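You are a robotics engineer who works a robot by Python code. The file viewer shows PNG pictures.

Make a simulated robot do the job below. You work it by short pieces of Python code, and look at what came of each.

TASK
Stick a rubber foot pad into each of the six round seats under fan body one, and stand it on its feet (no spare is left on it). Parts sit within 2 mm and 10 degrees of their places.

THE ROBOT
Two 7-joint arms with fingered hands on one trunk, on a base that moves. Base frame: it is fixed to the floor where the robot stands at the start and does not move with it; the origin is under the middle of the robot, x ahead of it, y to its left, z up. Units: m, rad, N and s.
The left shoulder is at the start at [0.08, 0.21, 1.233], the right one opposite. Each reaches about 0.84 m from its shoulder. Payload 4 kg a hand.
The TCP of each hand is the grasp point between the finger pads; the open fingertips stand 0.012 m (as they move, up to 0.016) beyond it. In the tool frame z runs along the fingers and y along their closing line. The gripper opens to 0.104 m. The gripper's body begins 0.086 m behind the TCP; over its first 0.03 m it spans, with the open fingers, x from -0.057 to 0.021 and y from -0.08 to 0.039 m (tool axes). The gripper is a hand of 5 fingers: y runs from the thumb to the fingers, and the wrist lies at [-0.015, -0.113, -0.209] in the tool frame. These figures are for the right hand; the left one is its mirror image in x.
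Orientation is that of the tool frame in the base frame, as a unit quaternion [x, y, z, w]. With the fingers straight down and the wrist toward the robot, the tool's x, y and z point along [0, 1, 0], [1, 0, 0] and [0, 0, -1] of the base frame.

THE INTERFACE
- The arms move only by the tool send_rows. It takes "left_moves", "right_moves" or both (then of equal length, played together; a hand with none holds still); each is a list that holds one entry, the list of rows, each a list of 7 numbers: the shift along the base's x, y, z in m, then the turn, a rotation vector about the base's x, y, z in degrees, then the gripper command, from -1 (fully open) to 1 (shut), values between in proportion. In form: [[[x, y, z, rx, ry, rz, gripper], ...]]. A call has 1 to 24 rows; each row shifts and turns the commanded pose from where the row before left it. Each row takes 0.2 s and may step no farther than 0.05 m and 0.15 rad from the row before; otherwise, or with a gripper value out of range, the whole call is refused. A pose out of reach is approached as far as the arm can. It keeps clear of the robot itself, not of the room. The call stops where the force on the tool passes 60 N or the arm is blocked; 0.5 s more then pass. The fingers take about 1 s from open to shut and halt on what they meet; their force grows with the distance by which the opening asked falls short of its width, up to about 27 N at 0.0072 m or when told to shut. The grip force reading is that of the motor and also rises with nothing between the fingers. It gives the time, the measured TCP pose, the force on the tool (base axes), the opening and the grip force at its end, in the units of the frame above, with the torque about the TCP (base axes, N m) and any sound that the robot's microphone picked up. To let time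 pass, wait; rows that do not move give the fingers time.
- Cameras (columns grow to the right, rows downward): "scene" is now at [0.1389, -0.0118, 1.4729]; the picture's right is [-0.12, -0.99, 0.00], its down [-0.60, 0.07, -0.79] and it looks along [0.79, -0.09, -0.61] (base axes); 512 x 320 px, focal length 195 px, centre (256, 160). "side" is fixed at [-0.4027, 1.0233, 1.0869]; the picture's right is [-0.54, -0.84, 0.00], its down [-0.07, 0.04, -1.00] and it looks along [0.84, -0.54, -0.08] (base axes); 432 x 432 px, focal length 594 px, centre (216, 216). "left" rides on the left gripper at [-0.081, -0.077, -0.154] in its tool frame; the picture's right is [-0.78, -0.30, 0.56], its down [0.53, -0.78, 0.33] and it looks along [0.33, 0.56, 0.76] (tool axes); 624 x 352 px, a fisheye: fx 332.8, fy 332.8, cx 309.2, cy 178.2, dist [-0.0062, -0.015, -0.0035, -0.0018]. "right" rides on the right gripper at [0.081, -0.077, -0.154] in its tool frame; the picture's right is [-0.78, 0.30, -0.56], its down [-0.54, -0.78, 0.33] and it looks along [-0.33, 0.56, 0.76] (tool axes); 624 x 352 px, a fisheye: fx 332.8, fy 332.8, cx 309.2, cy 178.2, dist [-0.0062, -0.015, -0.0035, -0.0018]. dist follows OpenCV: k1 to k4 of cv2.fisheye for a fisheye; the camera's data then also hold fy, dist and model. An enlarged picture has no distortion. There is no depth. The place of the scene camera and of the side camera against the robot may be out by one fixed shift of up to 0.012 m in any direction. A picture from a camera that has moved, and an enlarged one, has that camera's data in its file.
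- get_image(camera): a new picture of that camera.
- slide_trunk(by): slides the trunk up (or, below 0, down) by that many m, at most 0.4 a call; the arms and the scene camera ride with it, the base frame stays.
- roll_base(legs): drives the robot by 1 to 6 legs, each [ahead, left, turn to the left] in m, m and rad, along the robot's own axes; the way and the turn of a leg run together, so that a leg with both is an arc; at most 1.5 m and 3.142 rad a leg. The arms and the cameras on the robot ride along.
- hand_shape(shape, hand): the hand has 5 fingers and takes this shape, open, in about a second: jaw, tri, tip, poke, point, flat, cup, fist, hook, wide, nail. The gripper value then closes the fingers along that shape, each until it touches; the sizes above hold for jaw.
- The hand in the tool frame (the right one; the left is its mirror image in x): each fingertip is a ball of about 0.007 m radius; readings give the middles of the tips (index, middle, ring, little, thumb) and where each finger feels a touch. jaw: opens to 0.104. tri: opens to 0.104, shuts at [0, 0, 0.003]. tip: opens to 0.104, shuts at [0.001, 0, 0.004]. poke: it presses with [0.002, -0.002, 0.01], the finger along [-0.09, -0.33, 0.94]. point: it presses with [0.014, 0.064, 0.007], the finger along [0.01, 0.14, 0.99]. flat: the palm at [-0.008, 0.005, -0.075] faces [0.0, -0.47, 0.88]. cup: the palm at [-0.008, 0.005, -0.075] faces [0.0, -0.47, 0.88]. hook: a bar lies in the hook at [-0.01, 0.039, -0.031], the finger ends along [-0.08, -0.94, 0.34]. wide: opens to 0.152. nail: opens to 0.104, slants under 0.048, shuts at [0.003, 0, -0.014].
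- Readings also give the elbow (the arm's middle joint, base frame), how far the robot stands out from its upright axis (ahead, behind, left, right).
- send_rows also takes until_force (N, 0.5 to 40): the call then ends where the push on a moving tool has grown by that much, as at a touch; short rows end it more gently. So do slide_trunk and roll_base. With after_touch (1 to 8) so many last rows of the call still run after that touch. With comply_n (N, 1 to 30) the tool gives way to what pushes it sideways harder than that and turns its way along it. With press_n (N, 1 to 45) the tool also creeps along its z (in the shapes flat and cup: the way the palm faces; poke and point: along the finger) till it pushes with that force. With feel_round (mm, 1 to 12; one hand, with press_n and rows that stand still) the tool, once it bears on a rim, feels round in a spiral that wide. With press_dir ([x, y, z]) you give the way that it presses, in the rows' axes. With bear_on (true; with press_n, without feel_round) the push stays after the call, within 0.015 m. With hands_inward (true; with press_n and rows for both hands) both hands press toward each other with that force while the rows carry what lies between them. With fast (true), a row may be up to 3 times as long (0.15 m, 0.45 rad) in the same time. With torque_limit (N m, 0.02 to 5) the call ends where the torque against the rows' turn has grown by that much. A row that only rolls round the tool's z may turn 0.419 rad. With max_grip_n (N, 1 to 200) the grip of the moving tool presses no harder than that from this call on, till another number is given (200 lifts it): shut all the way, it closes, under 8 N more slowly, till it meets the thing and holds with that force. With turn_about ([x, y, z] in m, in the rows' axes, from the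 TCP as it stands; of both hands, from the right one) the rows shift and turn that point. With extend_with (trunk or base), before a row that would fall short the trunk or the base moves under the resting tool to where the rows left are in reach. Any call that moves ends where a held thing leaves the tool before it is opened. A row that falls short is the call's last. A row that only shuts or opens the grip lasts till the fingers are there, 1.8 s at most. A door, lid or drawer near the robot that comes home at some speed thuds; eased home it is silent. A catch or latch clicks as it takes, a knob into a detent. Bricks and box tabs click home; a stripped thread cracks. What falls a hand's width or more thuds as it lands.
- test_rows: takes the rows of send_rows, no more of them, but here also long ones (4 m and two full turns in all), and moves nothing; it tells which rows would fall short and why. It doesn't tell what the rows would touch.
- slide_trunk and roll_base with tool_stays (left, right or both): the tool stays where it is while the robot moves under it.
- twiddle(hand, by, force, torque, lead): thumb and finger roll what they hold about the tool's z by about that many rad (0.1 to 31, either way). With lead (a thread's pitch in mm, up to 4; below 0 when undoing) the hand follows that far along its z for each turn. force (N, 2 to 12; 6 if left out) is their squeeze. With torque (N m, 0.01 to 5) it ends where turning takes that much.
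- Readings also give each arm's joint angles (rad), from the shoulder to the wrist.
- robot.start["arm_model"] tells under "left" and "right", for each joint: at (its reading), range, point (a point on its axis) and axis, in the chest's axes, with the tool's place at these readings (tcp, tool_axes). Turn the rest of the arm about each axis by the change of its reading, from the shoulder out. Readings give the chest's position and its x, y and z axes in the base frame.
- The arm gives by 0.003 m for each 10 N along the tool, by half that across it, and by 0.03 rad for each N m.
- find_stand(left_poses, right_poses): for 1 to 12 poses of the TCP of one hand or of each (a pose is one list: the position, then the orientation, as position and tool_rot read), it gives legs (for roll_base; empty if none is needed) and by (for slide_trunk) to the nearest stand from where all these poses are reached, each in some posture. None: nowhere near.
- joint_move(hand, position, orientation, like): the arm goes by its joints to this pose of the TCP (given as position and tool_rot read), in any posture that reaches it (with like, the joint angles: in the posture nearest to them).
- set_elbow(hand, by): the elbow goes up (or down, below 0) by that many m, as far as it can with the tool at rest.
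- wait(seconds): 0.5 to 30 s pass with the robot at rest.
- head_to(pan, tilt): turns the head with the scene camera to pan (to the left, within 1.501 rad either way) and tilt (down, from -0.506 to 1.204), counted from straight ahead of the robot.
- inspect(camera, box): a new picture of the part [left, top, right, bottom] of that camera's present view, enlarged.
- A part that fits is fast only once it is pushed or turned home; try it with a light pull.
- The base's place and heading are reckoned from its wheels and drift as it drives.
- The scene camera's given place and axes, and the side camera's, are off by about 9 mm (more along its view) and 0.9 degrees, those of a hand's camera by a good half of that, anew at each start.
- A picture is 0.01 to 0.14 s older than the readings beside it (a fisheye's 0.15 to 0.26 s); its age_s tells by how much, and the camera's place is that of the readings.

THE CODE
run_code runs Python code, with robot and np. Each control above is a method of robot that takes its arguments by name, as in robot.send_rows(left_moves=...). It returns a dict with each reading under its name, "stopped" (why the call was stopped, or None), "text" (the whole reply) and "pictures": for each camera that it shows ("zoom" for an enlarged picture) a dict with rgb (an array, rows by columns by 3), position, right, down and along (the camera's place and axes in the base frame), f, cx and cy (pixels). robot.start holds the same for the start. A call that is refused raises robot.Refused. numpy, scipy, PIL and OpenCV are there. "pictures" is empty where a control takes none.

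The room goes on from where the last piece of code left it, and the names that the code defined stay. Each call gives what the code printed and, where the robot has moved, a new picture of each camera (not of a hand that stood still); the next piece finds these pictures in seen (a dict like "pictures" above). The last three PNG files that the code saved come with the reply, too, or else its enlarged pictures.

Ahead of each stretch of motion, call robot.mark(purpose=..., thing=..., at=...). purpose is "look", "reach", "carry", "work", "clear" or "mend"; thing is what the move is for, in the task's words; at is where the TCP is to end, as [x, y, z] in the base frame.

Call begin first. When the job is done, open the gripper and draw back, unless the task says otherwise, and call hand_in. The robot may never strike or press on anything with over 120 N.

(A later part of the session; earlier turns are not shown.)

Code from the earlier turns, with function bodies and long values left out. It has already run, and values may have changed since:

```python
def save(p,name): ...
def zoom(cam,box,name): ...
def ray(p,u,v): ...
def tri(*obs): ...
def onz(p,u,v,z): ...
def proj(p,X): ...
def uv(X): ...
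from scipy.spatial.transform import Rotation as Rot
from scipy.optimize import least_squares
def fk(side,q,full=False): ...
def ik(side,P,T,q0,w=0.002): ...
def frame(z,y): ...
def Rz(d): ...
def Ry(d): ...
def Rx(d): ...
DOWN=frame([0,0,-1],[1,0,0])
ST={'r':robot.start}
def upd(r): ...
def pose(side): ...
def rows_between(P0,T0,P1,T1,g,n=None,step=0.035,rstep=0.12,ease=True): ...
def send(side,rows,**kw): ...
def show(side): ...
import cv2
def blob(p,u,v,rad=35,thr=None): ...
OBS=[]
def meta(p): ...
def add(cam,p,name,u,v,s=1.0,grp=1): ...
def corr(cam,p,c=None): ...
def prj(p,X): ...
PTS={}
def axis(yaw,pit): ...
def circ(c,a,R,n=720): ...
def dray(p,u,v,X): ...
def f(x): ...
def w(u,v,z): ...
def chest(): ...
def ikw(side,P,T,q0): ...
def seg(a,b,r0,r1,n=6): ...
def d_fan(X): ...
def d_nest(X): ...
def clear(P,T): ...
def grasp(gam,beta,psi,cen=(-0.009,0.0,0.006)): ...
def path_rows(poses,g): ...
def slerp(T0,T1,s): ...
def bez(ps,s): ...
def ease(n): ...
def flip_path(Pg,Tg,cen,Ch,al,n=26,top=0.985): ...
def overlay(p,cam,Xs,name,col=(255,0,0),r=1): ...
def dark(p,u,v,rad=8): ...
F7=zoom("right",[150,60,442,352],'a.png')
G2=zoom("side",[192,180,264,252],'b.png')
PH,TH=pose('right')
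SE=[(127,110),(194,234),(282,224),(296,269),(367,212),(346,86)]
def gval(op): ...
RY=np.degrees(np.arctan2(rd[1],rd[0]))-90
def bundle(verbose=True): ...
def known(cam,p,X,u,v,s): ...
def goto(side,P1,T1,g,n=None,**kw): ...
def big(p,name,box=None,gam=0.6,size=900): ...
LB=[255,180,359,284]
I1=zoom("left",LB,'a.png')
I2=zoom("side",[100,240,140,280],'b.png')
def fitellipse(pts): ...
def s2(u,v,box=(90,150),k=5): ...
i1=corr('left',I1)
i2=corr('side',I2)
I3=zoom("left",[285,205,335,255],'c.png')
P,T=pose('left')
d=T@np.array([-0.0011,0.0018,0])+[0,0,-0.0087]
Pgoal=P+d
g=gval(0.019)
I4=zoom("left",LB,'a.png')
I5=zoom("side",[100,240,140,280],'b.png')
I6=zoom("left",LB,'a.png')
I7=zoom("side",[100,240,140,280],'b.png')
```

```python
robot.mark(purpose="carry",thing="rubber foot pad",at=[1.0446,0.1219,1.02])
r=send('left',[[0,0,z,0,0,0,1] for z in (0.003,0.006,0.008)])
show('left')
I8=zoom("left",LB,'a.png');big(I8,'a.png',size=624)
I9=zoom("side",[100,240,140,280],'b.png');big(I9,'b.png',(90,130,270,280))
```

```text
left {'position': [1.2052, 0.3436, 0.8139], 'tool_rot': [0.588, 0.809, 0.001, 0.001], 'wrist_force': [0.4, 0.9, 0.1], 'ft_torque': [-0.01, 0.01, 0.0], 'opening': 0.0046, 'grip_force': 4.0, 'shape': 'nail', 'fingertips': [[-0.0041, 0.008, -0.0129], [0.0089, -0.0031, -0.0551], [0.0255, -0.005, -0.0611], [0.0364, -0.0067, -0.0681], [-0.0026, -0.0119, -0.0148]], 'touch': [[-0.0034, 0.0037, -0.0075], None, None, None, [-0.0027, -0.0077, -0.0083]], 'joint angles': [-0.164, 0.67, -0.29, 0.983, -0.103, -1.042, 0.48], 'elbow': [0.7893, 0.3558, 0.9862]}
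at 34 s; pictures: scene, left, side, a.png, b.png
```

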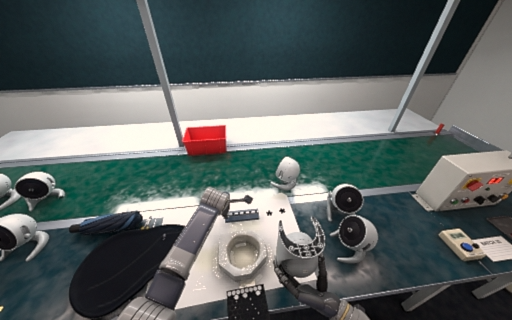

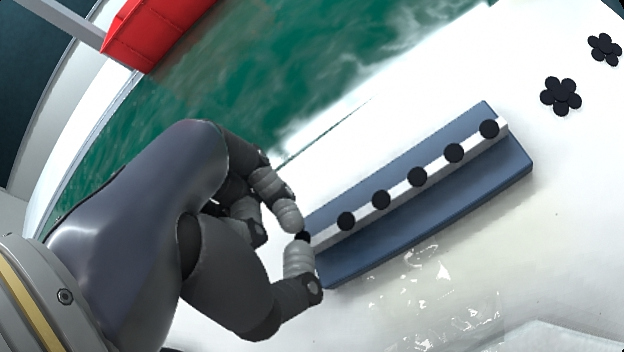

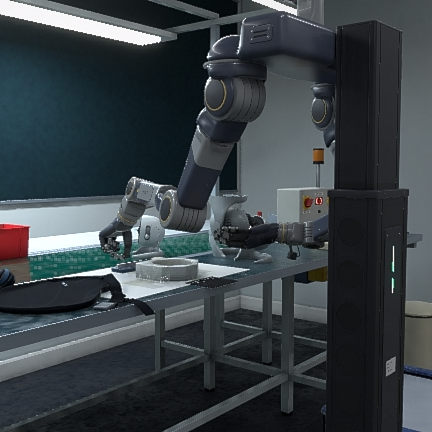

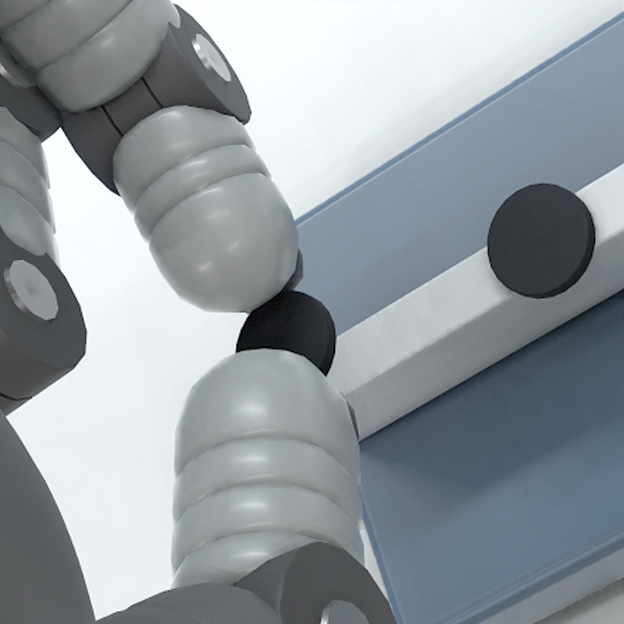

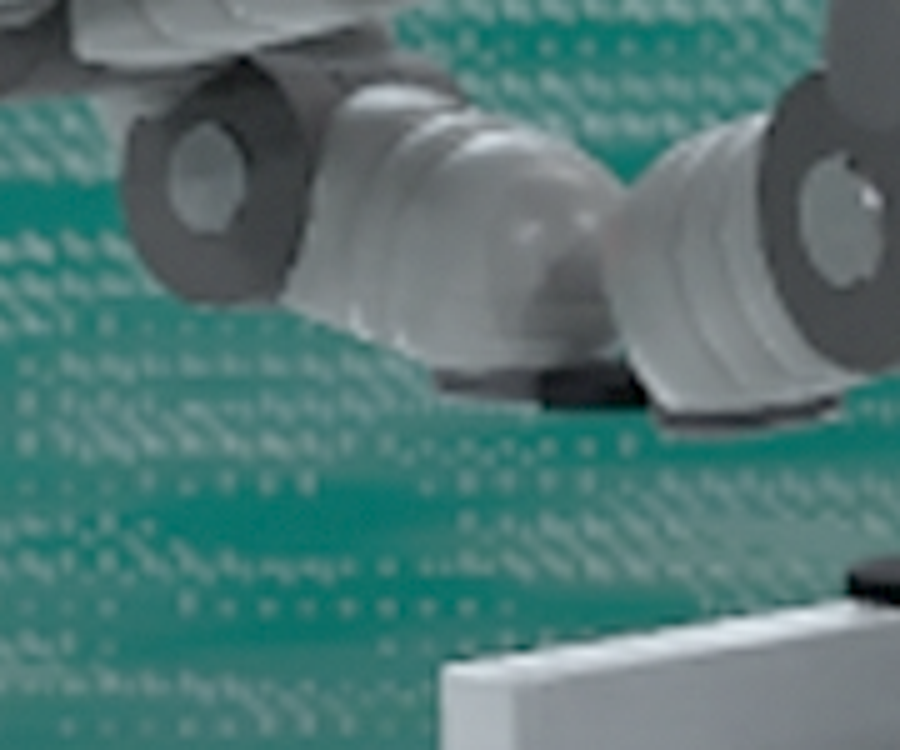

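```python
s=bundle(False)
G1=zoom("scene",[262,210,342,262],'c.png');g1=corr('scene',G1);g2=corr('side',G2)
print(tri((g1,317,41),(g2,186,91)))
ZS=1.004
SEAT=[onz(g1,u,v,ZS) for u,v in SE]
print(np.array([uv(x) for x in SEAT]))
PIN=np.array([-0.0032,-0.0018,-0.0065])
TS=Rz(RY-38)@DOWN
def carry_rows(P1,T1,g,up0=0.20,up1=0.07,n=13):
    P0,T0=pose('left')
    ps=[(bez([P0,P0+[0,0,up0],P1+[0,0,up1],P1],s),slerp(T0,T1,s)) for s in ease(n)]
    return ps,path_rows(ps,g)
P1=SEAT[0]+[0,0,0.015]-TS@PIN
ps,rows=carry_rows(P1,TS,1,n=15)
print(np.array([uv(p) for p,_ in ps]),np.linalg.norm(np.array(rows)[:,:3],axis=1).max())
t=robot.test_rows(left_moves=[rows]);print(t['text'][:100])
```

```text
(array([1.1058, 0.0426, 1.0001]), [0.0006, 0.0006])
[[ 1.038 -0.206  1.004]
 [ 0.98  -0.22   1.004]
 [ 0.98  -0.256  1.004]
 [ 0.961 -0.255  1.004]
 [ 0.98  -0.291  1.004]
 [ 1.037 -0.304  1.004]]
[[ 1.252 -0.046  0.814]
 [ 1.252 -0.046  0.835]
 [ 1.246 -0.051  0.874]
 [ 1.235 -0.059  0.908]
 [ 1.219 -0.07   0.939]
 [ 1.201 -0.084  0.966]
 [ 1.18  -0.1    0.988]
 [ 1.158 -0.116  1.007]
 [ 1.135 -0.133  1.021]
 [ 1.113 -0.15   1.031]
 [ 1.093 -0.166  1.037]
 [ 1.074 -0.179  1.039]
 [ 1.059 -0.191  1.037]
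 [ 1.048 -0.199  1.03 ]
 [ 1.042 -0.204  1.019]
 [ 1.041 -0.204  1.012]] 0.03953681861606159
every row is in reach
left fingertips at the last pose, as now bent (base frame): [[1.059, 0.12, 1.0
at 34 s; pictures: scene, side, c.png
```

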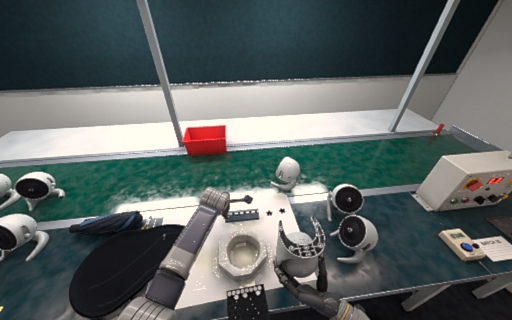

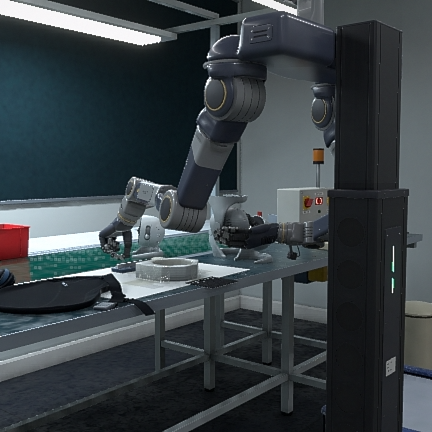

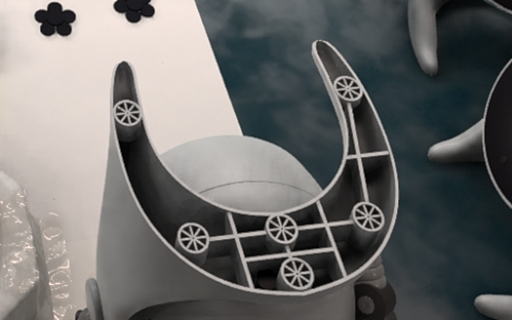

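```python
RB=[150,60,442,352]
F8=zoom("right",RB,'a.png')
def track(pa,pb,u,v,rad=22,srch=40):
    A=np.array(pa['rgb']).astype('float32').mean(2);B=np.array(pb['rgb']).astype('float32').mean(2)
    u=int(u);v=int(v);t=A[v-rad:v+rad+1,u-rad:u+rad+1]
    x0=max(u-rad-srch,0);y0=max(v-rad-srch,0);S=B[y0:v+rad+srch+1,x0:u+rad+srch+1]
    m=cv2.matchTemplate(S,t,cv2.TM_CCOEFF_NORMED);j,i=np.unravel_index(m.argmax(),m.shape)
    def sub(a,b,c): return 0.5*(a-c)/(a-2*b+c) if a-2*b+c else 0
    di=sub(*m[j,i-1:i+2]) if 0<i<m.shape[1]-1 else 0;dj=sub(*m[j-1:j+2,i]) if 0<j<m.shape[0]-1 else 0
    return np.round([x0+i+di+rad-u,y0+j+dj+rad-v,m.max()],2)
for q in [(324,403),(205,460),(185,575),(490,530),(440,150),(450,60)]: print(q,track(F7,F8,*q))
show('right');print(pose('right')[0]-PH,np.degrees(Rot.from_matrix(pose('right')[1]@TH.T).as_rotvec()))
```

```text
(324, 403) [-0.62  5.15  0.99]
(205, 460) [0.21 6.1  0.96]
(185, 575) [3.37 5.81 0.98]
(490, 530) [ 2.94 -0.02  0.95]
(440, 150) [-1.22  0.2   0.99]
(450, 60) [-2.15 -0.35  1.  ]
right {'position': [1.0342, 0.0646, 0.9228], 'tool_rot': [-0.268, 0.444, -0.057, 0.853], 'wrist_force': [-1.3, 0.0, -2.5], 'ft_torque': [-0.05, 0.03, 0.04], 'opening': 0.1006, 'grip_force': 26.5, 'shape': 'wide', 'fingertips': [[0.0063, 0.0644, -0.0003], [-0.0113, 0.0597, 0.0044], [-0.0284, 0.0635, -0.0018], [-0.0438, 0.0575, -0.0195], [-0.0003, -0.0562, 0.0016]], 'touch': [[0.0059, 0.0602, 0.0001], [-0.01, 0.0578, 0.0044], [-0.0256, 0.06, -0.0045], None, [0.0015, -0.0473, -0.02]], 'joint angles': [0.414, -0.504, 0.087, 1.721, 1.817, -1.239, 1.988], 'elbow': [0.5918, -0.0587, 0.9806]}
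[-0.0002 -0.0001 -0.0003] [-0.0509 -0.0307 -0.0978]
at 34 s; pictures: a.png
```

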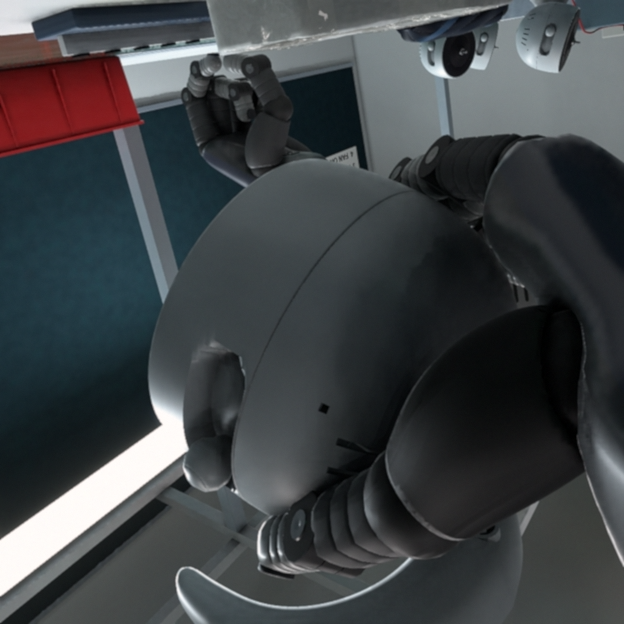

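```python
g1=corr('scene',G1)
SE=[(127,113),(192,238),(281,228),(296,273),(367,216),(347,89)]
SEAT=[onz(g1,u,v,ZS) for u,v in SE]
P1=SEAT[0]+[0,0,0.013]-TS@PIN
ps,rows=carry_rows(P1,TS,1,n=14)
r=send('left',rows)
show('left');print(pose('left')[0]-P1,uv(r['left_elbow']),r['chest position'])
J1=zoom("left",LB,'a.png');big(J1,'a.png',size=624)
J2=zoom("left",[230,120,530,352],'b.png')
SB=[195,175,255,235]
J3=zoom("side",SB,'c.png');big(J3,'c.png')
F9=robot.inspect(camera="right",box=RB)['pictures']['zoom']
def drift(Fa,Fb):
    print('drift',[tuple(map(float,track(Fa,Fb,*q))) for q in [(324,406),(205,463),(187,578),(490,530)]],ST['r'].get('right_touch'),ST['r']['right_opening'])
drift(F8,F9)
```

```text
left {'position': [1.0527, 0.1252, 1.0099], 'tool_rot': [0.821, 0.571, -0.002, 0.0], 'wrist_force': [-0.1, -0.5, -0.7], 'ft_torque': [0.0, 0.0, 0.03], 'opening': 0.0048, 'grip_force': 2.9, 'shape': 'nail', 'fingertips': [[-0.0039, 0.0077, -0.0138], [0.0093, -0.0031, -0.0535], [0.0247, -0.0063, -0.0607], [0.037, -0.0052, -0.0665], [-0.0045, -0.0128, -0.0149]], 'touch': [[-0.0043, 0.0026, -0.0065], None, None, None, [-0.0039, -0.0086, -0.0086]], 'joint angles': [-0.405, 0.712, -0.428, 1.738, 0.178, -1.749, 0.262], 'elbow': [0.8064, 0.3141, 0.9912]}
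[ 0.0009 -0.0021 -0.0006] [0.864 0.05  0.991] [0.6137, 0.1002, 1.2319]
drift [(0.32, 0.33, 0.99), (0.03, 0.2, 1.0), (-0.02, 0.23, 0.99), (-0.01, -0.09, 0.99)] [[0.0059, 0.06, -0.0009], [-0.0105, 0.0568, 0.0041], [-0.0262, 0.0603, -0.0046], None, [0.0015, -0.0468, -0.0197]] 0.1007
at 37 s; pictures: scene, left, side, a.png, b.png, c.png
```

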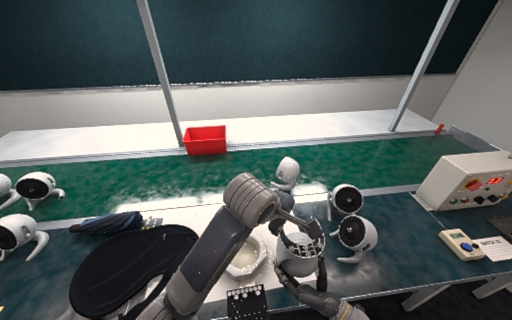

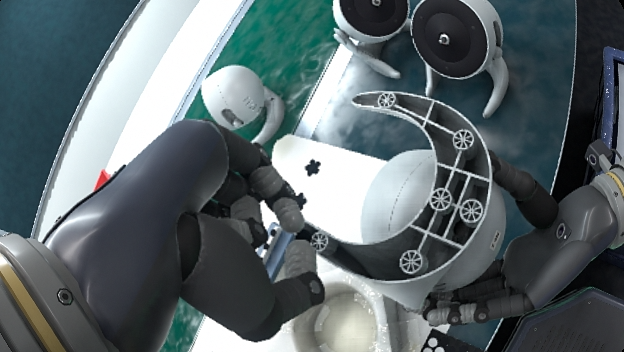

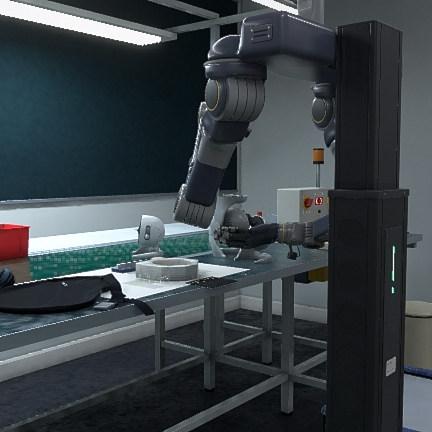

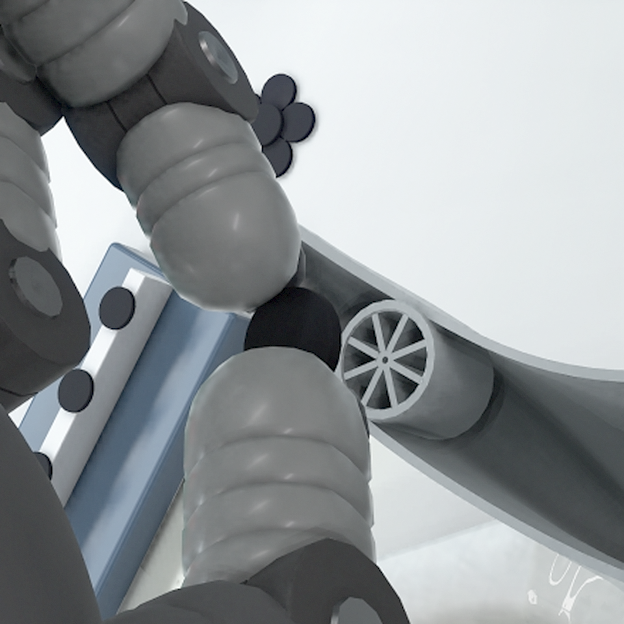

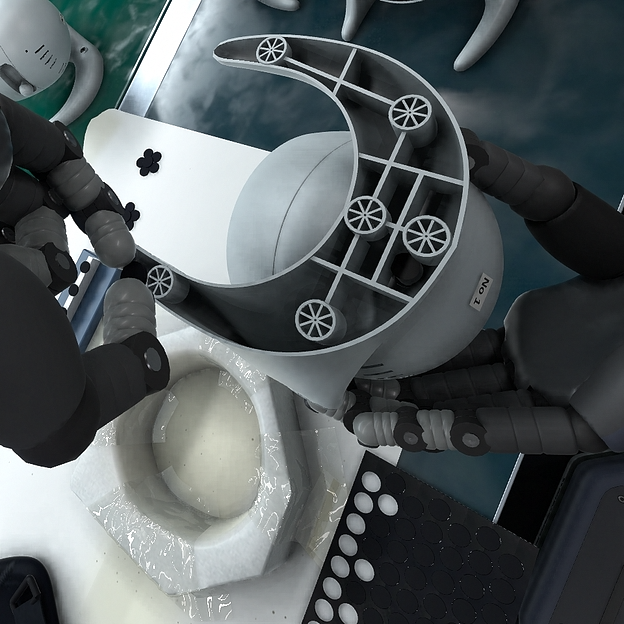

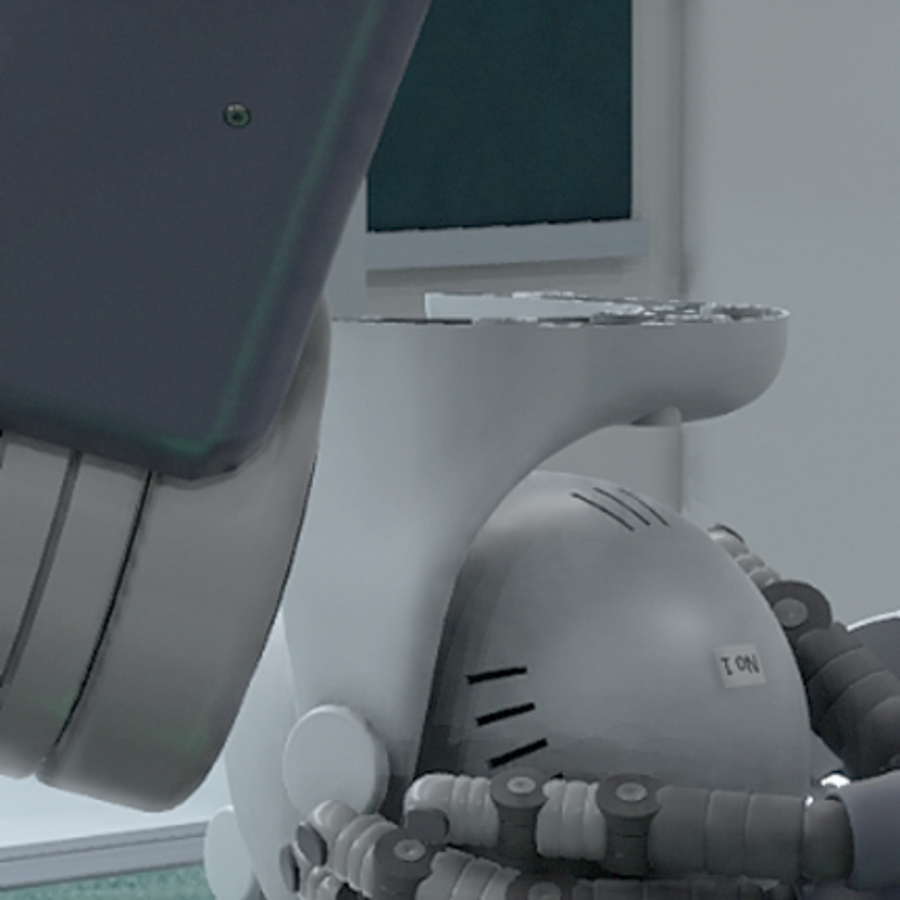

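```python
def hub(p,u,v,R):
    # centre of a spoked seat by point symmetry
    im=cv2.GaussianBlur(np.array(p['rgb']).astype('float32').mean(2),(0,0),0.8)
    yy,xx=np.mgrid[-R:R+1,-R:R+1].astype('float32');m=(xx**2+yy**2<=R*R)
    def c(x):
        a=cv2.remap(im,(xx+x[0]).astype('float32'),(yy+x[1]).astype('float32'),cv2.INTER_CUBIC);b=a[::-1,::-1]
        a=a[m]-a[m].mean();b=b[m]-b[m].mean();return -(a@b)/(a@a+1e-6)
    from scipy.optimize import minimize
    k=max(3,R//3)
    best=min(((c((u+i,v+j)),u+i,v+j) for i in range(-k,k+1) for j in range(-k,k+1)))
    s=minimize(c,best[1:],method='Nelder-Mead',options={'initial_simplex':np.array([best[1:]]*3,float)+[[0,0],[.6,0],[0,.6]],'xatol':.05})
    return float(s.x[0]),float(s.x[1]),round(-s.fun,2)
JS=[(160,280),(315,320),(365,215),(426,236),(410,112),(272,48)]
for i in range(6):
    a=hub(G1,*SE[i],11);b=hub(J2,*JS[i],12);print(i,np.round(a,2),np.round(b,2))
    add('scene',G1,'seat%d'%i,a[0],a[1],1.0);add('left',J2,'seat%d'%i,b[0],b[1],1.0)
a=hub(J1,386,360,36);print(a)
add('side',J3,'tipR',426/900*432,294/900*432,2);add('scene',G1,'tipR',318,41,2);add('left',J2,'tipR',214,52,2)
for i,(u,v) in zip((5,4),[(117,308),(76,390)]):
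    x=blob(J1,u,v,26);add('left',J1,'pad%d'%i,x[0],x[1],2.5)
x=blob(I4,482,218,66);add('left',I4,'pad1',x[0],x[1],5);x=blob(I4,288,337,62);add('left',I4,'pad0',x[0],x[1],5)
s=bundle()
for n in PTS:print(n,PTS[n],uv(PTS[n]))
res=s.fun[:2*len(OBS)].reshape(-1,2)
print([(o[0],o[2],tuple(np.round(e*o[5],1).tolist())) for o,e in zip(OBS,res) if np.abs(e).max()>1.3])
```

```text
0 [127.1  112.55   0.98] [158.95 281.02   0.97]
1 [192.98 237.74   0.99] [314.85 319.56   0.99]
2 [281.53 228.12   0.99] [364.45 214.47   0.99]
3 [296.72 273.3    0.99] [425.65 235.75   0.99]
4 [367.95 216.3    0.97] [409.35 111.89   0.99]
5 [347.72  88.1    0.98] [270.94  49.28   0.98]
(384.3326477050781, 359.3136138916017, np.float64(0.95))
rms 0.7011114947113599 max 3.9115539404661375
scene [-0.0069  0.0086 -0.0003 -0.0021  0.0055  0.0028]
left [ 0.0045 -0.0017 -0.0037 -0.0021 -0.0099 -0.0025]
right [-0.0006 -0.0025 -0.0091 -0.007   0.0007  0.0105]
side [-0.0009 -0.0037  0.0016 -0.0036 -0.0056  0.0099]
known res [-0.8  0.2  0.6 -2.3 -0.5  0.2  0.5 -0.7]
fl1 [1.2621 0.1757 0.7827] [ 1.255 -0.223  0.783]
jack [1.1247 0.088  0.7993] [ 1.097 -0.264  0.799]
knob [1.1417 0.165  0.8573] [ 1.137 -0.196  0.857]
led [1.109  0.1411 0.8799] [ 1.098 -0.209  0.88 ]
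pad0 [1.2045 0.3405 0.8061] [ 1.251 -0.048  0.806]
pad1 [1.2116 0.3185 0.8059] [ 1.251 -0.071  0.806]
pad2 [1.2188 0.2964 0.8056] [ 1.251 -0.095  0.806]
pad3 [1.2261 0.2744 0.8052] [ 1.251 -0.118  0.805]
pad4 [1.2335 0.2522 0.8047] [ 1.251 -0.141  0.805]
pad5 [1.2408 0.2301 0.8045] [ 1.251 -0.165  0.804]
rb [1.1777 0.3442 0.7818] [ 1.226 -0.037  0.782]
rb2 [1.2224 0.2109 0.7787] [ 1.228 -0.177  0.779]
rt [1.1979 0.3489 0.8058] [ 1.247 -0.038  0.806]
shaft [1.1969 0.1311 0.8853] [ 1.179 -0.245  0.885]
seat0 [1.0541 0.1252 0.9962] [ 1.041 -0.207  0.996]
seat1 [1.0021 0.0942 0.996 ] [ 0.982 -0.22   0.996]
seat2 [1.0123 0.0591 0.9968] [ 0.981 -0.257  0.997]
seat3 [0.9948 0.0536 0.9965] [ 0.963 -0.256  0.997]
seat4 [1.0232 0.0248 0.9981] [ 0.981 -0.293  0.998]
seat5 [1.0909 0.0267 0.9877] [ 1.046 -0.312  0.988]
tipR [1.1028 0.0423 1.0017] [ 1.062 -0.301  1.002]
[('left', 'pad5', (-3.3, 1.3)), ('left', 'pad1', (9.8, -1.4)), ('left', 'pad0', (10.6, -1.4)), ('left', 'pad4', (-2.8, 4.4)), ('left', 'pad1', (-5.5, 11.6)), ('left', 'pad0', (-6.3, 10.3))]
at 37 s; pictures: none, as the robot has not moved
```

```python
OBS=[o for o in OBS if o[2] not in('seat5','seat4')]
def pad_in_hand(p,u,v,zt=-0.0082):
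    P,T=pose('left');o,d=ray(corr('left',p),u,v);o=T.T@(o-P);d=T.T@d
    return o+d*(zt-o[2])/d[2]
def exz(p,u,v,z):
    o,d=ray(corr('left',p),u,v);return o+d*(z-o[2])/d[2]
P,T=pose('left')
pin=pad_in_hand(J1,293,344);print(pin,P+T@pin)
for z in (0.997,1.001,1.004):print(z,exz(J1,384.3,359.3,z)-(P+T@pin))
d=exz(J1,384.3,359.3,1.001)-(P+T@pin)
robot.mark(purpose="carry",thing="rubber foot pad",at=list(map(float,P+d)))
r=send('left',[[float(d[0]),float(d[1]),-0.008,0,0,0,1],[0,0,-0.004,0,0,0,1]])
show('left');print(pose('left')[0]-P)
J4=zoom("left",LB,'a.png');big(J4,'a.png',size=624)
```

```text
[-0.0018 -0.0028 -0.0082] [1.0495 0.1245 1.0181]
0.997 [ 0.0041  0.0004 -0.0211]
1.001 [ 0.0016 -0.0008 -0.0171]
1.004 [-0.0002 -0.0017 -0.0141]
left {'position': [1.0547, 0.1251, 0.9993], 'tool_rot': [0.82, 0.572, -0.002, 0.001], 'wrist_force': [0.3, -1.1, 0.8], 'ft_torque': [-0.01, -0.05, -0.03], 'opening': 0.0049, 'grip_force': 3.5, 'shape': 'nail', 'fingertips': [[-0.0039, 0.0077, -0.0138], [0.0093, -0.0031, -0.0535], [0.0247, -0.0063, -0.0607], [0.037, -0.0052, -0.0665], [-0.0045, -0.0128, -0.0149]], 'touch': [[-0.0046, 0.0031, -0.0079], None, None, None, [-0.0039, -0.0077, -0.0075]], 'joint angles': [-0.401, 0.682, -0.435, 1.73, 0.166, -1.71, 0.258], 'elbow': [0.8008, 0.3129, 0.9868]}
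[ 0.002  -0.0001 -0.0106]
at 37 s; pictures: scene, left, side, a.png
```

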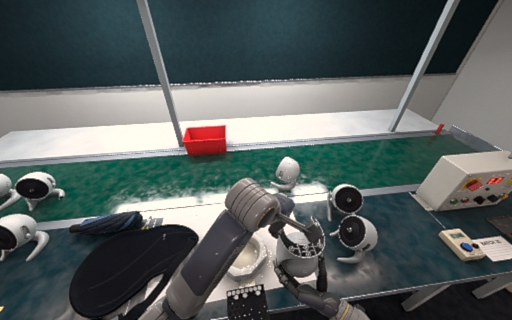

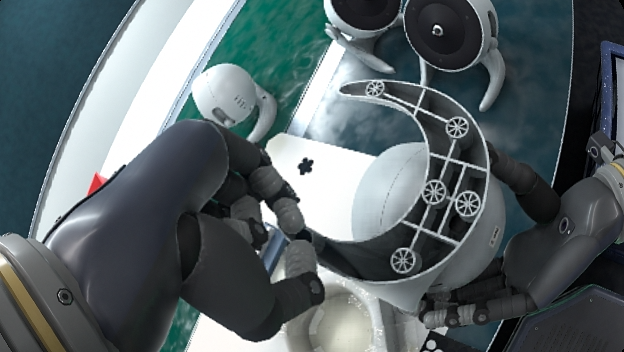

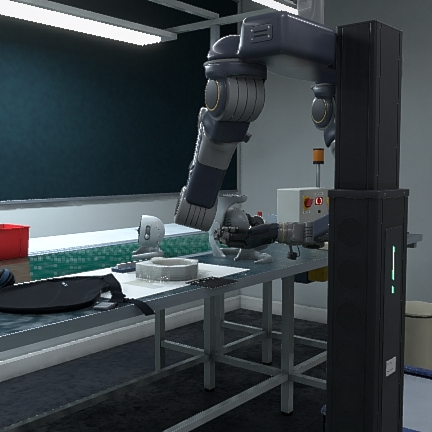

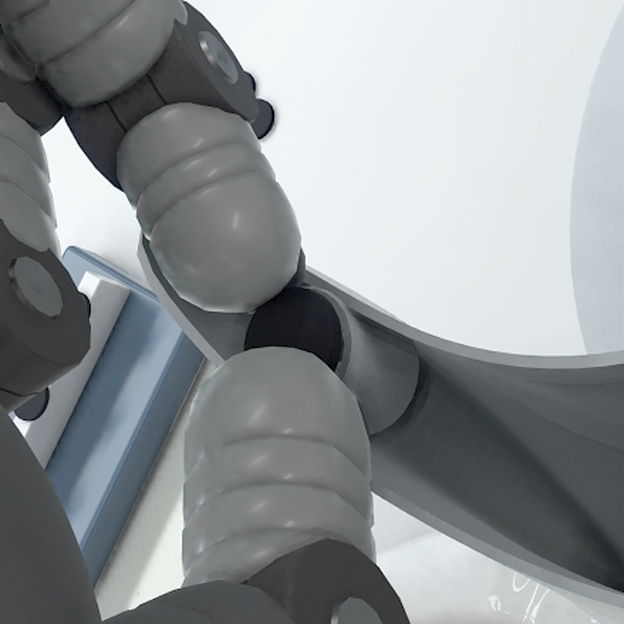

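```python
WB=[230,60,530,360-8]
J5=zoom("left",WB,'b.png')
g1=corr('scene',G1)
SEp=[hub(G1,*SE[i],11)[:2] for i in range(6)]
LAY=np.array([(lambda o,d:o+d*(1.001-o[2])/d[2])(*ray(g1,*q)) for q in SEp])
print(np.round(np.linalg.norm(LAY[:,None]-LAY[None],axis=2)*1000,1))
def pnp(p,pts,lay=None,x0=None,cam='left',wrot=0.0):
    lay=LAY if lay is None else lay
    q=corr(cam,p);c=lay.mean(0)
    def mv(x): return (lay-c)@Rot.from_rotvec(x[3:]).as_matrix().T+c+x[:3]
    def f(x):
        X=mv(x);return np.r_[np.concatenate([prj(q,X[i])-pts[i][:2] for i in pts]),wrot*x[3:]]
    s=least_squares(f,np.zeros(6) if x0 is None else x0,x_scale=[.001]*3+[.01]*3)
    return mv(s.x),s.x,s.fun
o2={i:hub(J2,*JS[i],12) for i in range(6)}
X,x,e=pnp(J2,o2);print(x[:3],np.degrees(x[3:]),e.round(1));print(X)
o5={}
for i in range(1,6):
    u,v=prj(corr('left',J5),X[i]);o5[i]=hub(J5,int(u),int(v),13)
print(o5)
X5,x5,e=pnp(J5,o5);print(x5[:3],np.degrees(x5[3:]),e.round(1));print(X5)
P,T=pose('left');print('seat-pad',X5[0]-(P+T@pin),prj(corr('left',J4),X5[0]))
```

```text
[[  0.   59.9  77.1  91.9 104.1 100.1]
 [ 59.9   0.   36.4  40.9  72.8 104.4]
 [ 77.1  36.4   0.   18.4  36.4  77.3]
 [ 91.9  40.9  18.4   0.   41.   92.1]
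 [104.1  72.8  36.4  41.    0.   59.9]
 [100.1 104.4  77.3  92.1  59.9   0. ]]
[ 0.0021 -0.0007 -0.0033] [ 0.5513  0.1642 -0.2334] [ 0.1 -0.3 -0.   0.1 -0.   0.   0.1  0.1 -0.  -0.1 -0.1  0.2  0.   0.  -0. ]
[[1.0531 0.1245 0.9982]
 [1.0015 0.0941 0.9981]
 [1.012  0.0592 0.9977]
 [0.9945 0.0537 0.9977]
 [1.0235 0.0247 0.9973]
 [1.0832 0.0291 0.9972]]
{1: (299.9352355957031, 379.34898986816415, np.float64(0.99)), 2: (352.01273422241195, 264.8030197143555, np.float64(0.99)), 3: (418.0, 286.0, np.float64(0.99)), 4: (404.2778030395508, 162.9773406982422, np.float64(0.42)), 5: (256.9181884765625, 96.79708251953126, np.float64(0.31))}
[ 0.0028 -0.0004 -0.001 ] [ 5.6634 -0.991   0.4473] [-1.3 -2.2  1.8  1.2  1.5  2.3 -2.1 -2.   0.   0.7  0.  -0.   0. ]
[[1.0529 0.1248 1.0064]
 [1.0018 0.0939 1.0025]
 [1.0127 0.0594 0.9993]
 [0.9952 0.0537 0.9984]
 [1.0246 0.0251 0.9961]
 [1.0843 0.0302 0.9976]]
seat-pad [ 0.0014  0.0004 -0.0011] [275.5829 328.5563]
at 37 s; pictures: b.png
```

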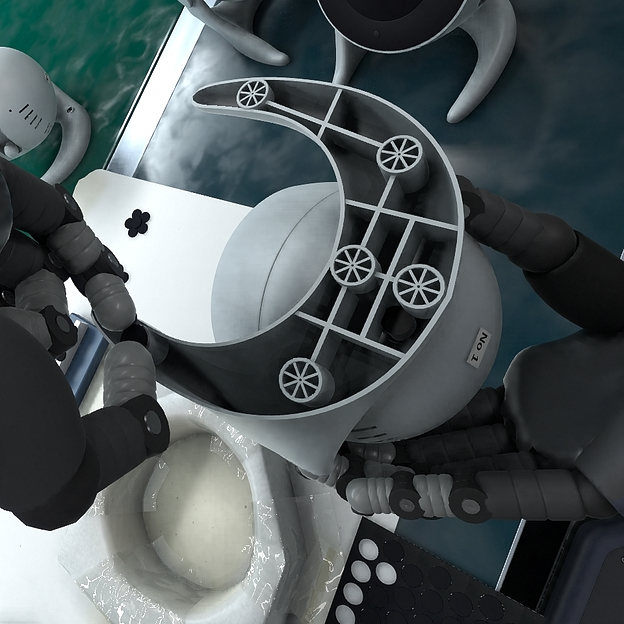

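```python
def hub2(p,u,v,R,k=18):
    im=cv2.GaussianBlur(np.array(p['rgb']).astype('float32').mean(2),(0,0),0.8)
    yy,xx=np.mgrid[-R:R+1,-R:R+1];m=(xx**2+yy**2<=R*R);best=[]
    u=int(round(u));v=int(round(v))
    for i in range(-k,k+1):
        for j in range(-k,k+1):
            a=im[v+j-R:v+j+R+1,u+i-R:u+i+R+1]
            if a.shape!=m.shape: continue
            b=a[::-1,::-1][m];a=a[m];a=a-a.mean();b=b-b.mean();best.append(((a@b)/(a@a+1e-6),u+i,v+j))
    _,u,v=max(best);return hub(p,u,v,R)
o5={i:hub2(J5,*prj(corr('left',J5),X[i]),13) for i in range(1,6)};print(o5)
X5,x5,e=pnp(J5,o5);print(x5[:3],np.degrees(x5[3:]),e.round(1));print(X5)
P,T=pose('left');print('seat-pad',X5[0]-(P+T@pin),prj(corr('left',J4),X5[0]))
F10=robot.inspect(camera="right",box=RB)['pictures']['zoom'];drift(F8,F10);show('right')
```

```text
{1: (299.9352355957031, 379.34898986816415, np.float64(0.99)), 2: (352.00518188476565, 264.8161254882813, np.float64(0.99)), 3: (418.0, 286.0, np.float64(0.99)), 4: (398.7437530517579, 153.7476211547852, np.float64(0.99)), 5: (251.93986816406252, 93.13736572265626, np.float64(0.99))}
[ 0.0025 -0.      0.0005] [ 0.4597 -0.1945  0.7831] [ 0.  -0.1 -0.  -0.   0.1  0.1 -0.  -0.   0.   0.   0.  -0.   0. ]
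[[1.0524 0.1256 1.002 ]
 [1.0014 0.0942 1.0016]
 [1.0125 0.0596 1.0014]
 [0.9951 0.0538 1.0013]
 [1.0246 0.0253 1.0011]
 [1.0843 0.0307 1.0014]]
seat-pad [ 0.0009  0.0012 -0.0055] [299.226  346.8653]
drift [(0.31, 0.32, 0.99), (0.02, 0.2, 1.0), (-0.02, 0.22, 0.99), (0.02, -0.03, 0.97)] [[0.0057, 0.0604, 0.0001], [-0.0095, 0.0573, 0.0041], [-0.0256, 0.0597, -0.0051], None, [0.001, -0.0475, -0.0206]] 0.1007
right {'position': [1.0343, 0.0644, 0.9227], 'tool_rot': [-0.268, 0.444, -0.057, 0.853], 'wrist_force': [0.1, -0.1, -2.8], 'ft_torque': [-0.05, 0.0, -0.01], 'opening': 0.1007, 'grip_force': 26.6, 'shape': 'wide', 'fingertips': [[0.0063, 0.0644, -0.0003], [-0.0113, 0.0597, 0.0044], [-0.0284, 0.0635, -0.0018], [-0.0438, 0.0575, -0.0195], [-0.0003, -0.0562, 0.0016]], 'touch': [[0.0057, 0.0604, 0.0001], [-0.0095, 0.0573, 0.0041], [-0.0256, 0.0597, -0.0051], None, [0.001, -0.0475, -0.0206]], 'joint angles': [0.414, -0.503, 0.086, 1.719, 1.817, -1.239, 1.986], 'elbow': [0.5904, -0.0573, 0.9815]}
at 37 s; pictures: 120_zoom.png
```

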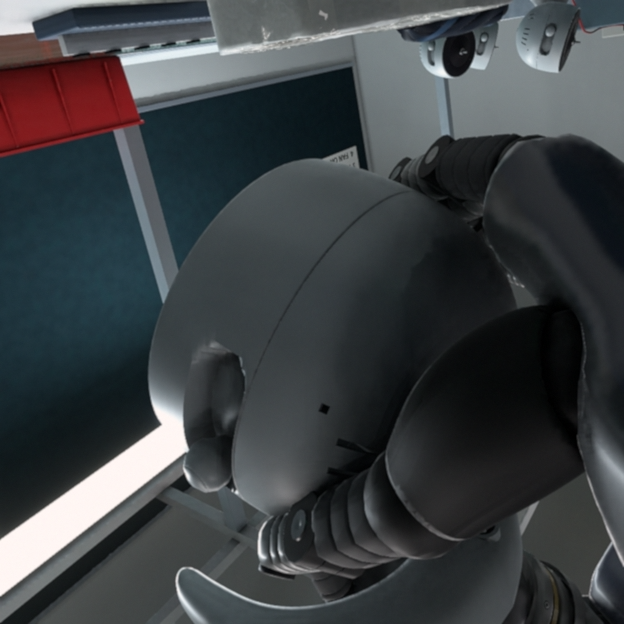

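```python
P,T=pose('left')
for p in (J4,J5,seen['left']):
    print(T.T@(np.array(p['position'])-P),T.T@np.array(p['along']),p['age_s'],p['f'],p['cx'],p['cy'])
print(J1['f'],J1['cx'],J1['cy'],J1['position'],J4['position'],J1['along'],J4['along'])
print(prj(corr('left',J4),P+T@pin))
rr=robot.get_image(camera='left');print({k:v for k,v in rr.items() if k not in('pictures',)})
```

```text
[-0.0804 -0.0775 -0.1542] [0.3378 0.5527 0.7619] 0.22 1908.0 325.0 -10.4
[-0.0804 -0.0775 -0.1542] [0.3378 0.5527 0.7619] 0.22 530.5 142.8 241.4
[-0.0804 -0.0775 -0.1542] [0.3378 0.5527 0.7619] 0.22 332.8 309.2 178.2
1908.0 325.0 -10.4 [0.9535 0.0775 1.1661] [0.9545 0.077  1.1539] [ 0.6334  0.1203 -0.7644] [ 0.6337  0.1231 -0.7637]
[279.1735 333.5386]
{'stopped': None, 'text': 'taken', 'taken': ''}
at 37 s; pictures: none, as the robot has not moved
```

```python
import time
MP=T.T@(np.array(J4['position'])-P);MR=T.T@np.c_[J4['right'],J4['down'],J4['along']]
def tool_of(p):
    M=np.c_[p['right'],p['down'],p['along']];Tt=M@np.linalg.inv(MR);u_,_,vt=np.linalg.svd(Tt);Tt=u_@vt
    return np.array(p['position'])-Tt@MP,Tt
def insp(cam,box): return robot.inspect(camera=cam,box=box)['pictures']['zoom']
def pad_in_hand(p,u,v,zt=-0.0082):
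    P,T=tool_of(p);o,d=ray(corr('left',p),u,v);o=T.T@(o-P);d=T.T@d
    return o+d*(zt-o[2])/d[2]
time.sleep(0.5)
J6=insp("left",LB);big(J6,'a.png',size=624,gam=0.5)
J7=insp("left",WB)
print(track(J4,J6,400,400),track(J5,J7,352,265),tool_of(J6)[0]-P)
o7={i:hub2(J7,*o5[i][:2],13) for i in range(1,6)}
X7,x7,e=pnp(J7,o7);print(x7[:3],np.degrees(x7[3:]),e.round(1))
pin=pad_in_hand(J6,293,344);P,T=tool_of(J6);print(pin,'seat-pad',X7[0]-(P+T@pin),prj(corr('left',J6),X7[0]))
```

```text
[ 0.   -0.01  1.  ] [-0. -0.  1.] [0. 0. 0.]
[ 0.0025 -0.      0.0005] [ 0.4478 -0.1982  0.7752] [ 0.  -0.1 -0.  -0.   0.1  0.1 -0.  -0.1 -0.   0.   0.  -0.   0. ]
[-0.0029 -0.0045 -0.0082] seat-pad [ 0.0029  0.0016 -0.0055] [299.3053 346.7798]
at 37 s; pictures: a.png
```

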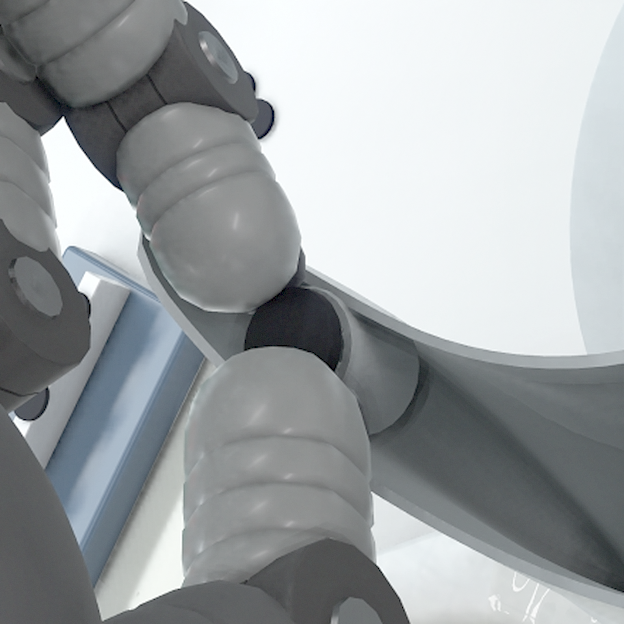

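```python
o,dr=ray(corr('left',J6),297,346);dr=dr/abs(dr[2]);print(dr)
r=send('left',[[*map(float,dr*0.0007),0,0,0,1]]*10,until_force=1.2)
print(r['text'][:200]);show('left');print(r['right_wrist_force'])
def look(wb=None,name='a.png'):
    time.sleep(0.4)
    a=insp("left",LB);big(a,name,size=624,gam=0.5);b=insp("left",wb or WB);return a,b
J8,J9=look()
o9={i:hub2(J9,*prj(corr('left',J9),X7[i]),13) for i in range(1,6)}
X9,x9,e=pnp(J9,o9);print(x9[:3],np.degrees(x9[3:]),e.round(1))
P,T=tool_of(J8);print(P,'seat-pad',X9[0]-(P+T@pin),prj(corr('left',J8),X9[0]))
F10=insp("right",RB);drift(F8,F10)
```

```text
[ 0.6683  0.3487 -1.    ]
STOPPED: stopped in row 5 (left hand): the force on the tool changed by as much as was asked; the commanded pose now lies on the row's line, as far along as the tool got
clock: 38.9
left_position: [1.054, 0.1271, 0.9973]
left_tool_rot: [0.82, 0.572, -0.002, 0.001]
left_wrist_force: [0.9, 0.1, 2.1]
left_ft_torque: [0.02, -0.02, 0.03]
left_opening: 0.0048
left_grip_forc
left {'position': [1.054, 0.1271, 0.9973], 'tool_rot': [0.82, 0.572, -0.002, 0.001], 'wrist_force': [0.9, 0.1, 2.1], 'ft_torque': [0.02, -0.02, 0.03], 'opening': 0.0048, 'grip_force': 2.9, 'shape': 'nail', 'fingertips': [[-0.0039, 0.0077, -0.0138], [0.0093, -0.0031, -0.0535], [0.0247, -0.0063, -0.0607], [0.037, -0.0052, -0.0665], [-0.0045, -0.0128, -0.0149]], 'touch': [[-0.0036, 0.004, -0.0082], None, None, None, [-0.0046, -0.0085, -0.0076]], 'joint angles': [-0.4, 0.679, -0.435, 1.73, 0.166, -1.707, 0.255], 'elbow': [0.8006, 0.3178, 0.987]}
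[0.3, -0.8, -3.8]
[ 0.0029 -0.0004  0.0033] [-0.0897 -0.0001  0.4943] [ 0.  -0.1 -0.1 -0.   0.1  0.1  0.  -0.1 -0.   0.1 -0.  -0.   0. ]
[1.0552 0.1246 0.9982] seat-pad [ 0.003   0.0016 -0.0023] [279.5915 339.564 ]
drift [(1.02, 0.86, 1.0), (0.71, 1.1, 0.99), (-0.12, -0.73, 0.99), (-0.1, -0.71, 0.93)] [[0.0074, 0.0601, -0.0002], [-0.0094, 0.0567, 0.0041], [-0.025, 0.0602, -0.0046], None, [0.0012, -0.0467, -0.0202]] 0.1007
at 39 s; pictures: scene, side, a.png
```

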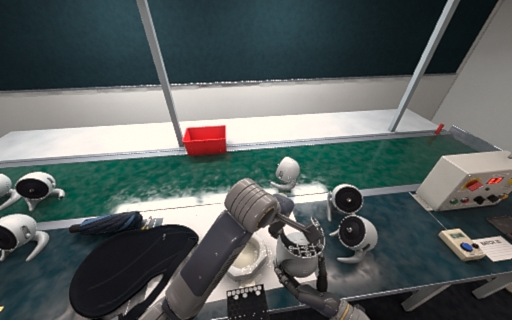

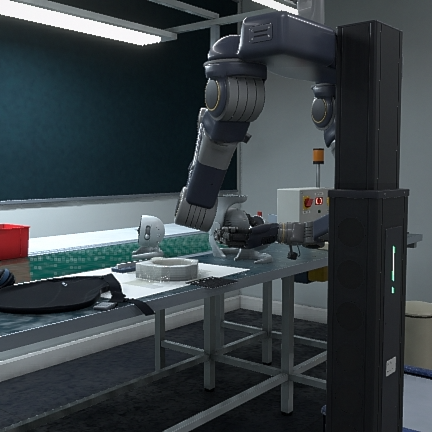

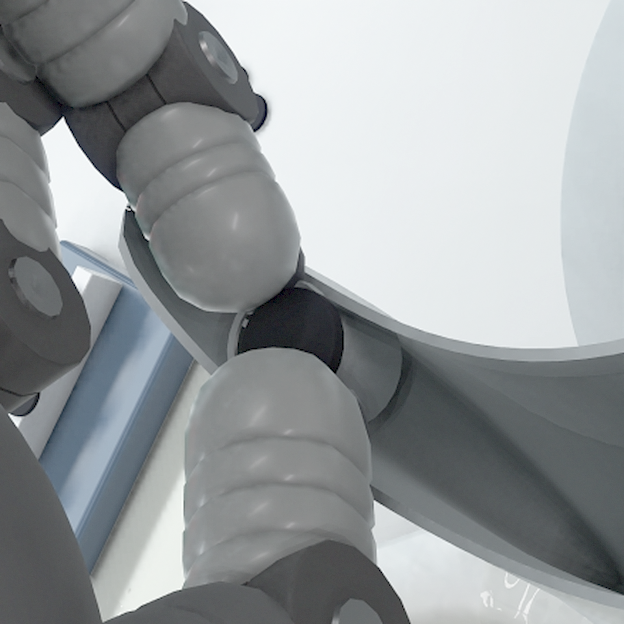

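```python
def seatfit(b,Xg,skip,R=13):
    o={}
    for i in range(6):
        if i in skip: continue
        u,v=prj(corr('left',b),Xg[i])
        if not(35<u<589 and 35<v<589): continue
        h=hub2(b,u,v,R)
        if h[2]>0.9:o[i]=h
    X,x,e=pnp(b,o);print('used',list(o),'tilt',np.degrees(x[3:]).round(2),'res',np.abs(e).max().round(2));return X
r=send('left',[[0.0008,0.0004,0.002,0,0,0,1],[0.0016,0.0009,0,0,0,0,1],[0,0,-0.0012,0,0,0,1]])
J8,J9=look()
X9=seatfit(J9,X9,[0])
P,T=tool_of(J8);print(P,'seat-pad',X9[0]-(P+T@pin),prj(corr('left',J8),X9[0]),r['left_wrist_force'])
```

```text
used [1, 2, 3, 4, 5] tilt [ 0.02 -0.16  0.62] res 0.15
[1.0571 0.1264 0.9996] seat-pad [ 0.0004 -0.0003 -0.0035] [313.8334 346.0468] [0.5, 0.7, 0.3]
at 40 s; pictures: scene, side, a.png
```

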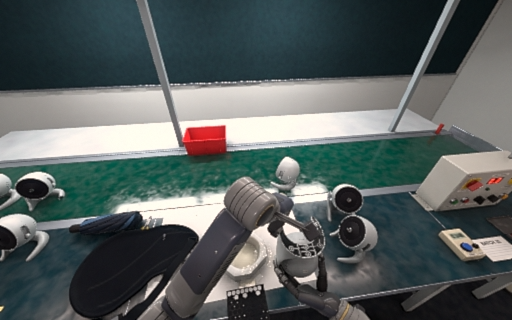

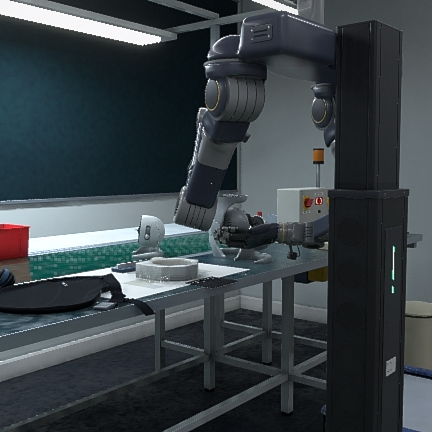

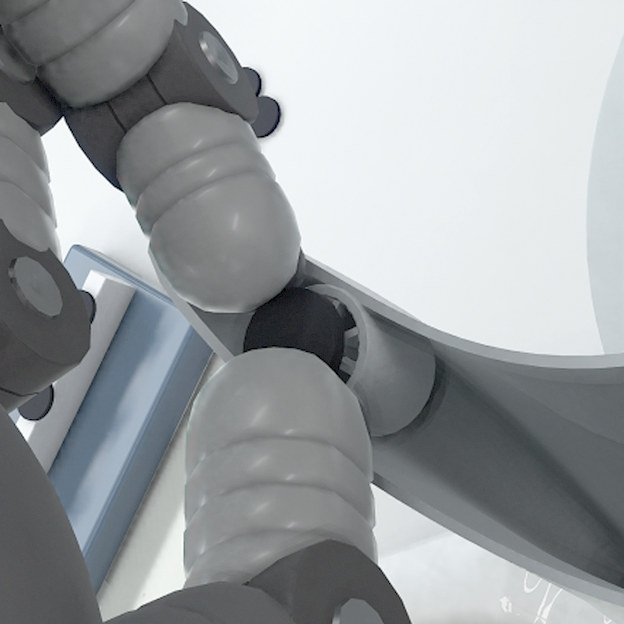

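```python
r=send('left',[[-0.0001,-0.0002,-0.0006,0,0,0,1]]*2+[[0,0,-0.0006,0,0,0,1]]*6,until_force=2.0)
J8,J9=look()
X9=seatfit(J9,X9,[0])
P,T=tool_of(J8);print(P,'seat-pad',X9[0]-(P+T@pin),prj(corr('left',J8),X9[0]),r['left_wrist_force'],r['right_wrist_force'],r['left_touch'])
F10=insp("right",RB);drift(F8,F10)
```

```text
STOPPED: stopped in row 3 (left hand): the force on the tool changed by as much as was asked; the commanded pose now lies on the row's line, as far along as the tool got
used [1, 2, 3, 4, 5] tilt [0.42 0.24 0.52] res 0.13
[1.0579 0.1266 0.9991] seat-pad [ 0.0011 -0.0014 -0.0024] [310.6347 330.343 ] [0.0, 0.2, 0.7] [-0.2, 0.3, -4.0] [[-0.005, 0.0034, -0.008], None, None, None, [-0.004, -0.0087, -0.0077]]
drift [(-0.43, -0.53, 0.99), (-0.92, -0.0, 0.99), (-2.97, -0.8, 0.99), (-2.31, 0.71, 0.97)] [[0.0059, 0.0598, -0.0008], [-0.0107, 0.0561, 0.0048], [-0.0256, 0.0603, -0.0051], None, [0.0023, -0.0473, -0.0207]] 0.1006
at 41 s; pictures: scene, side, a.png
```

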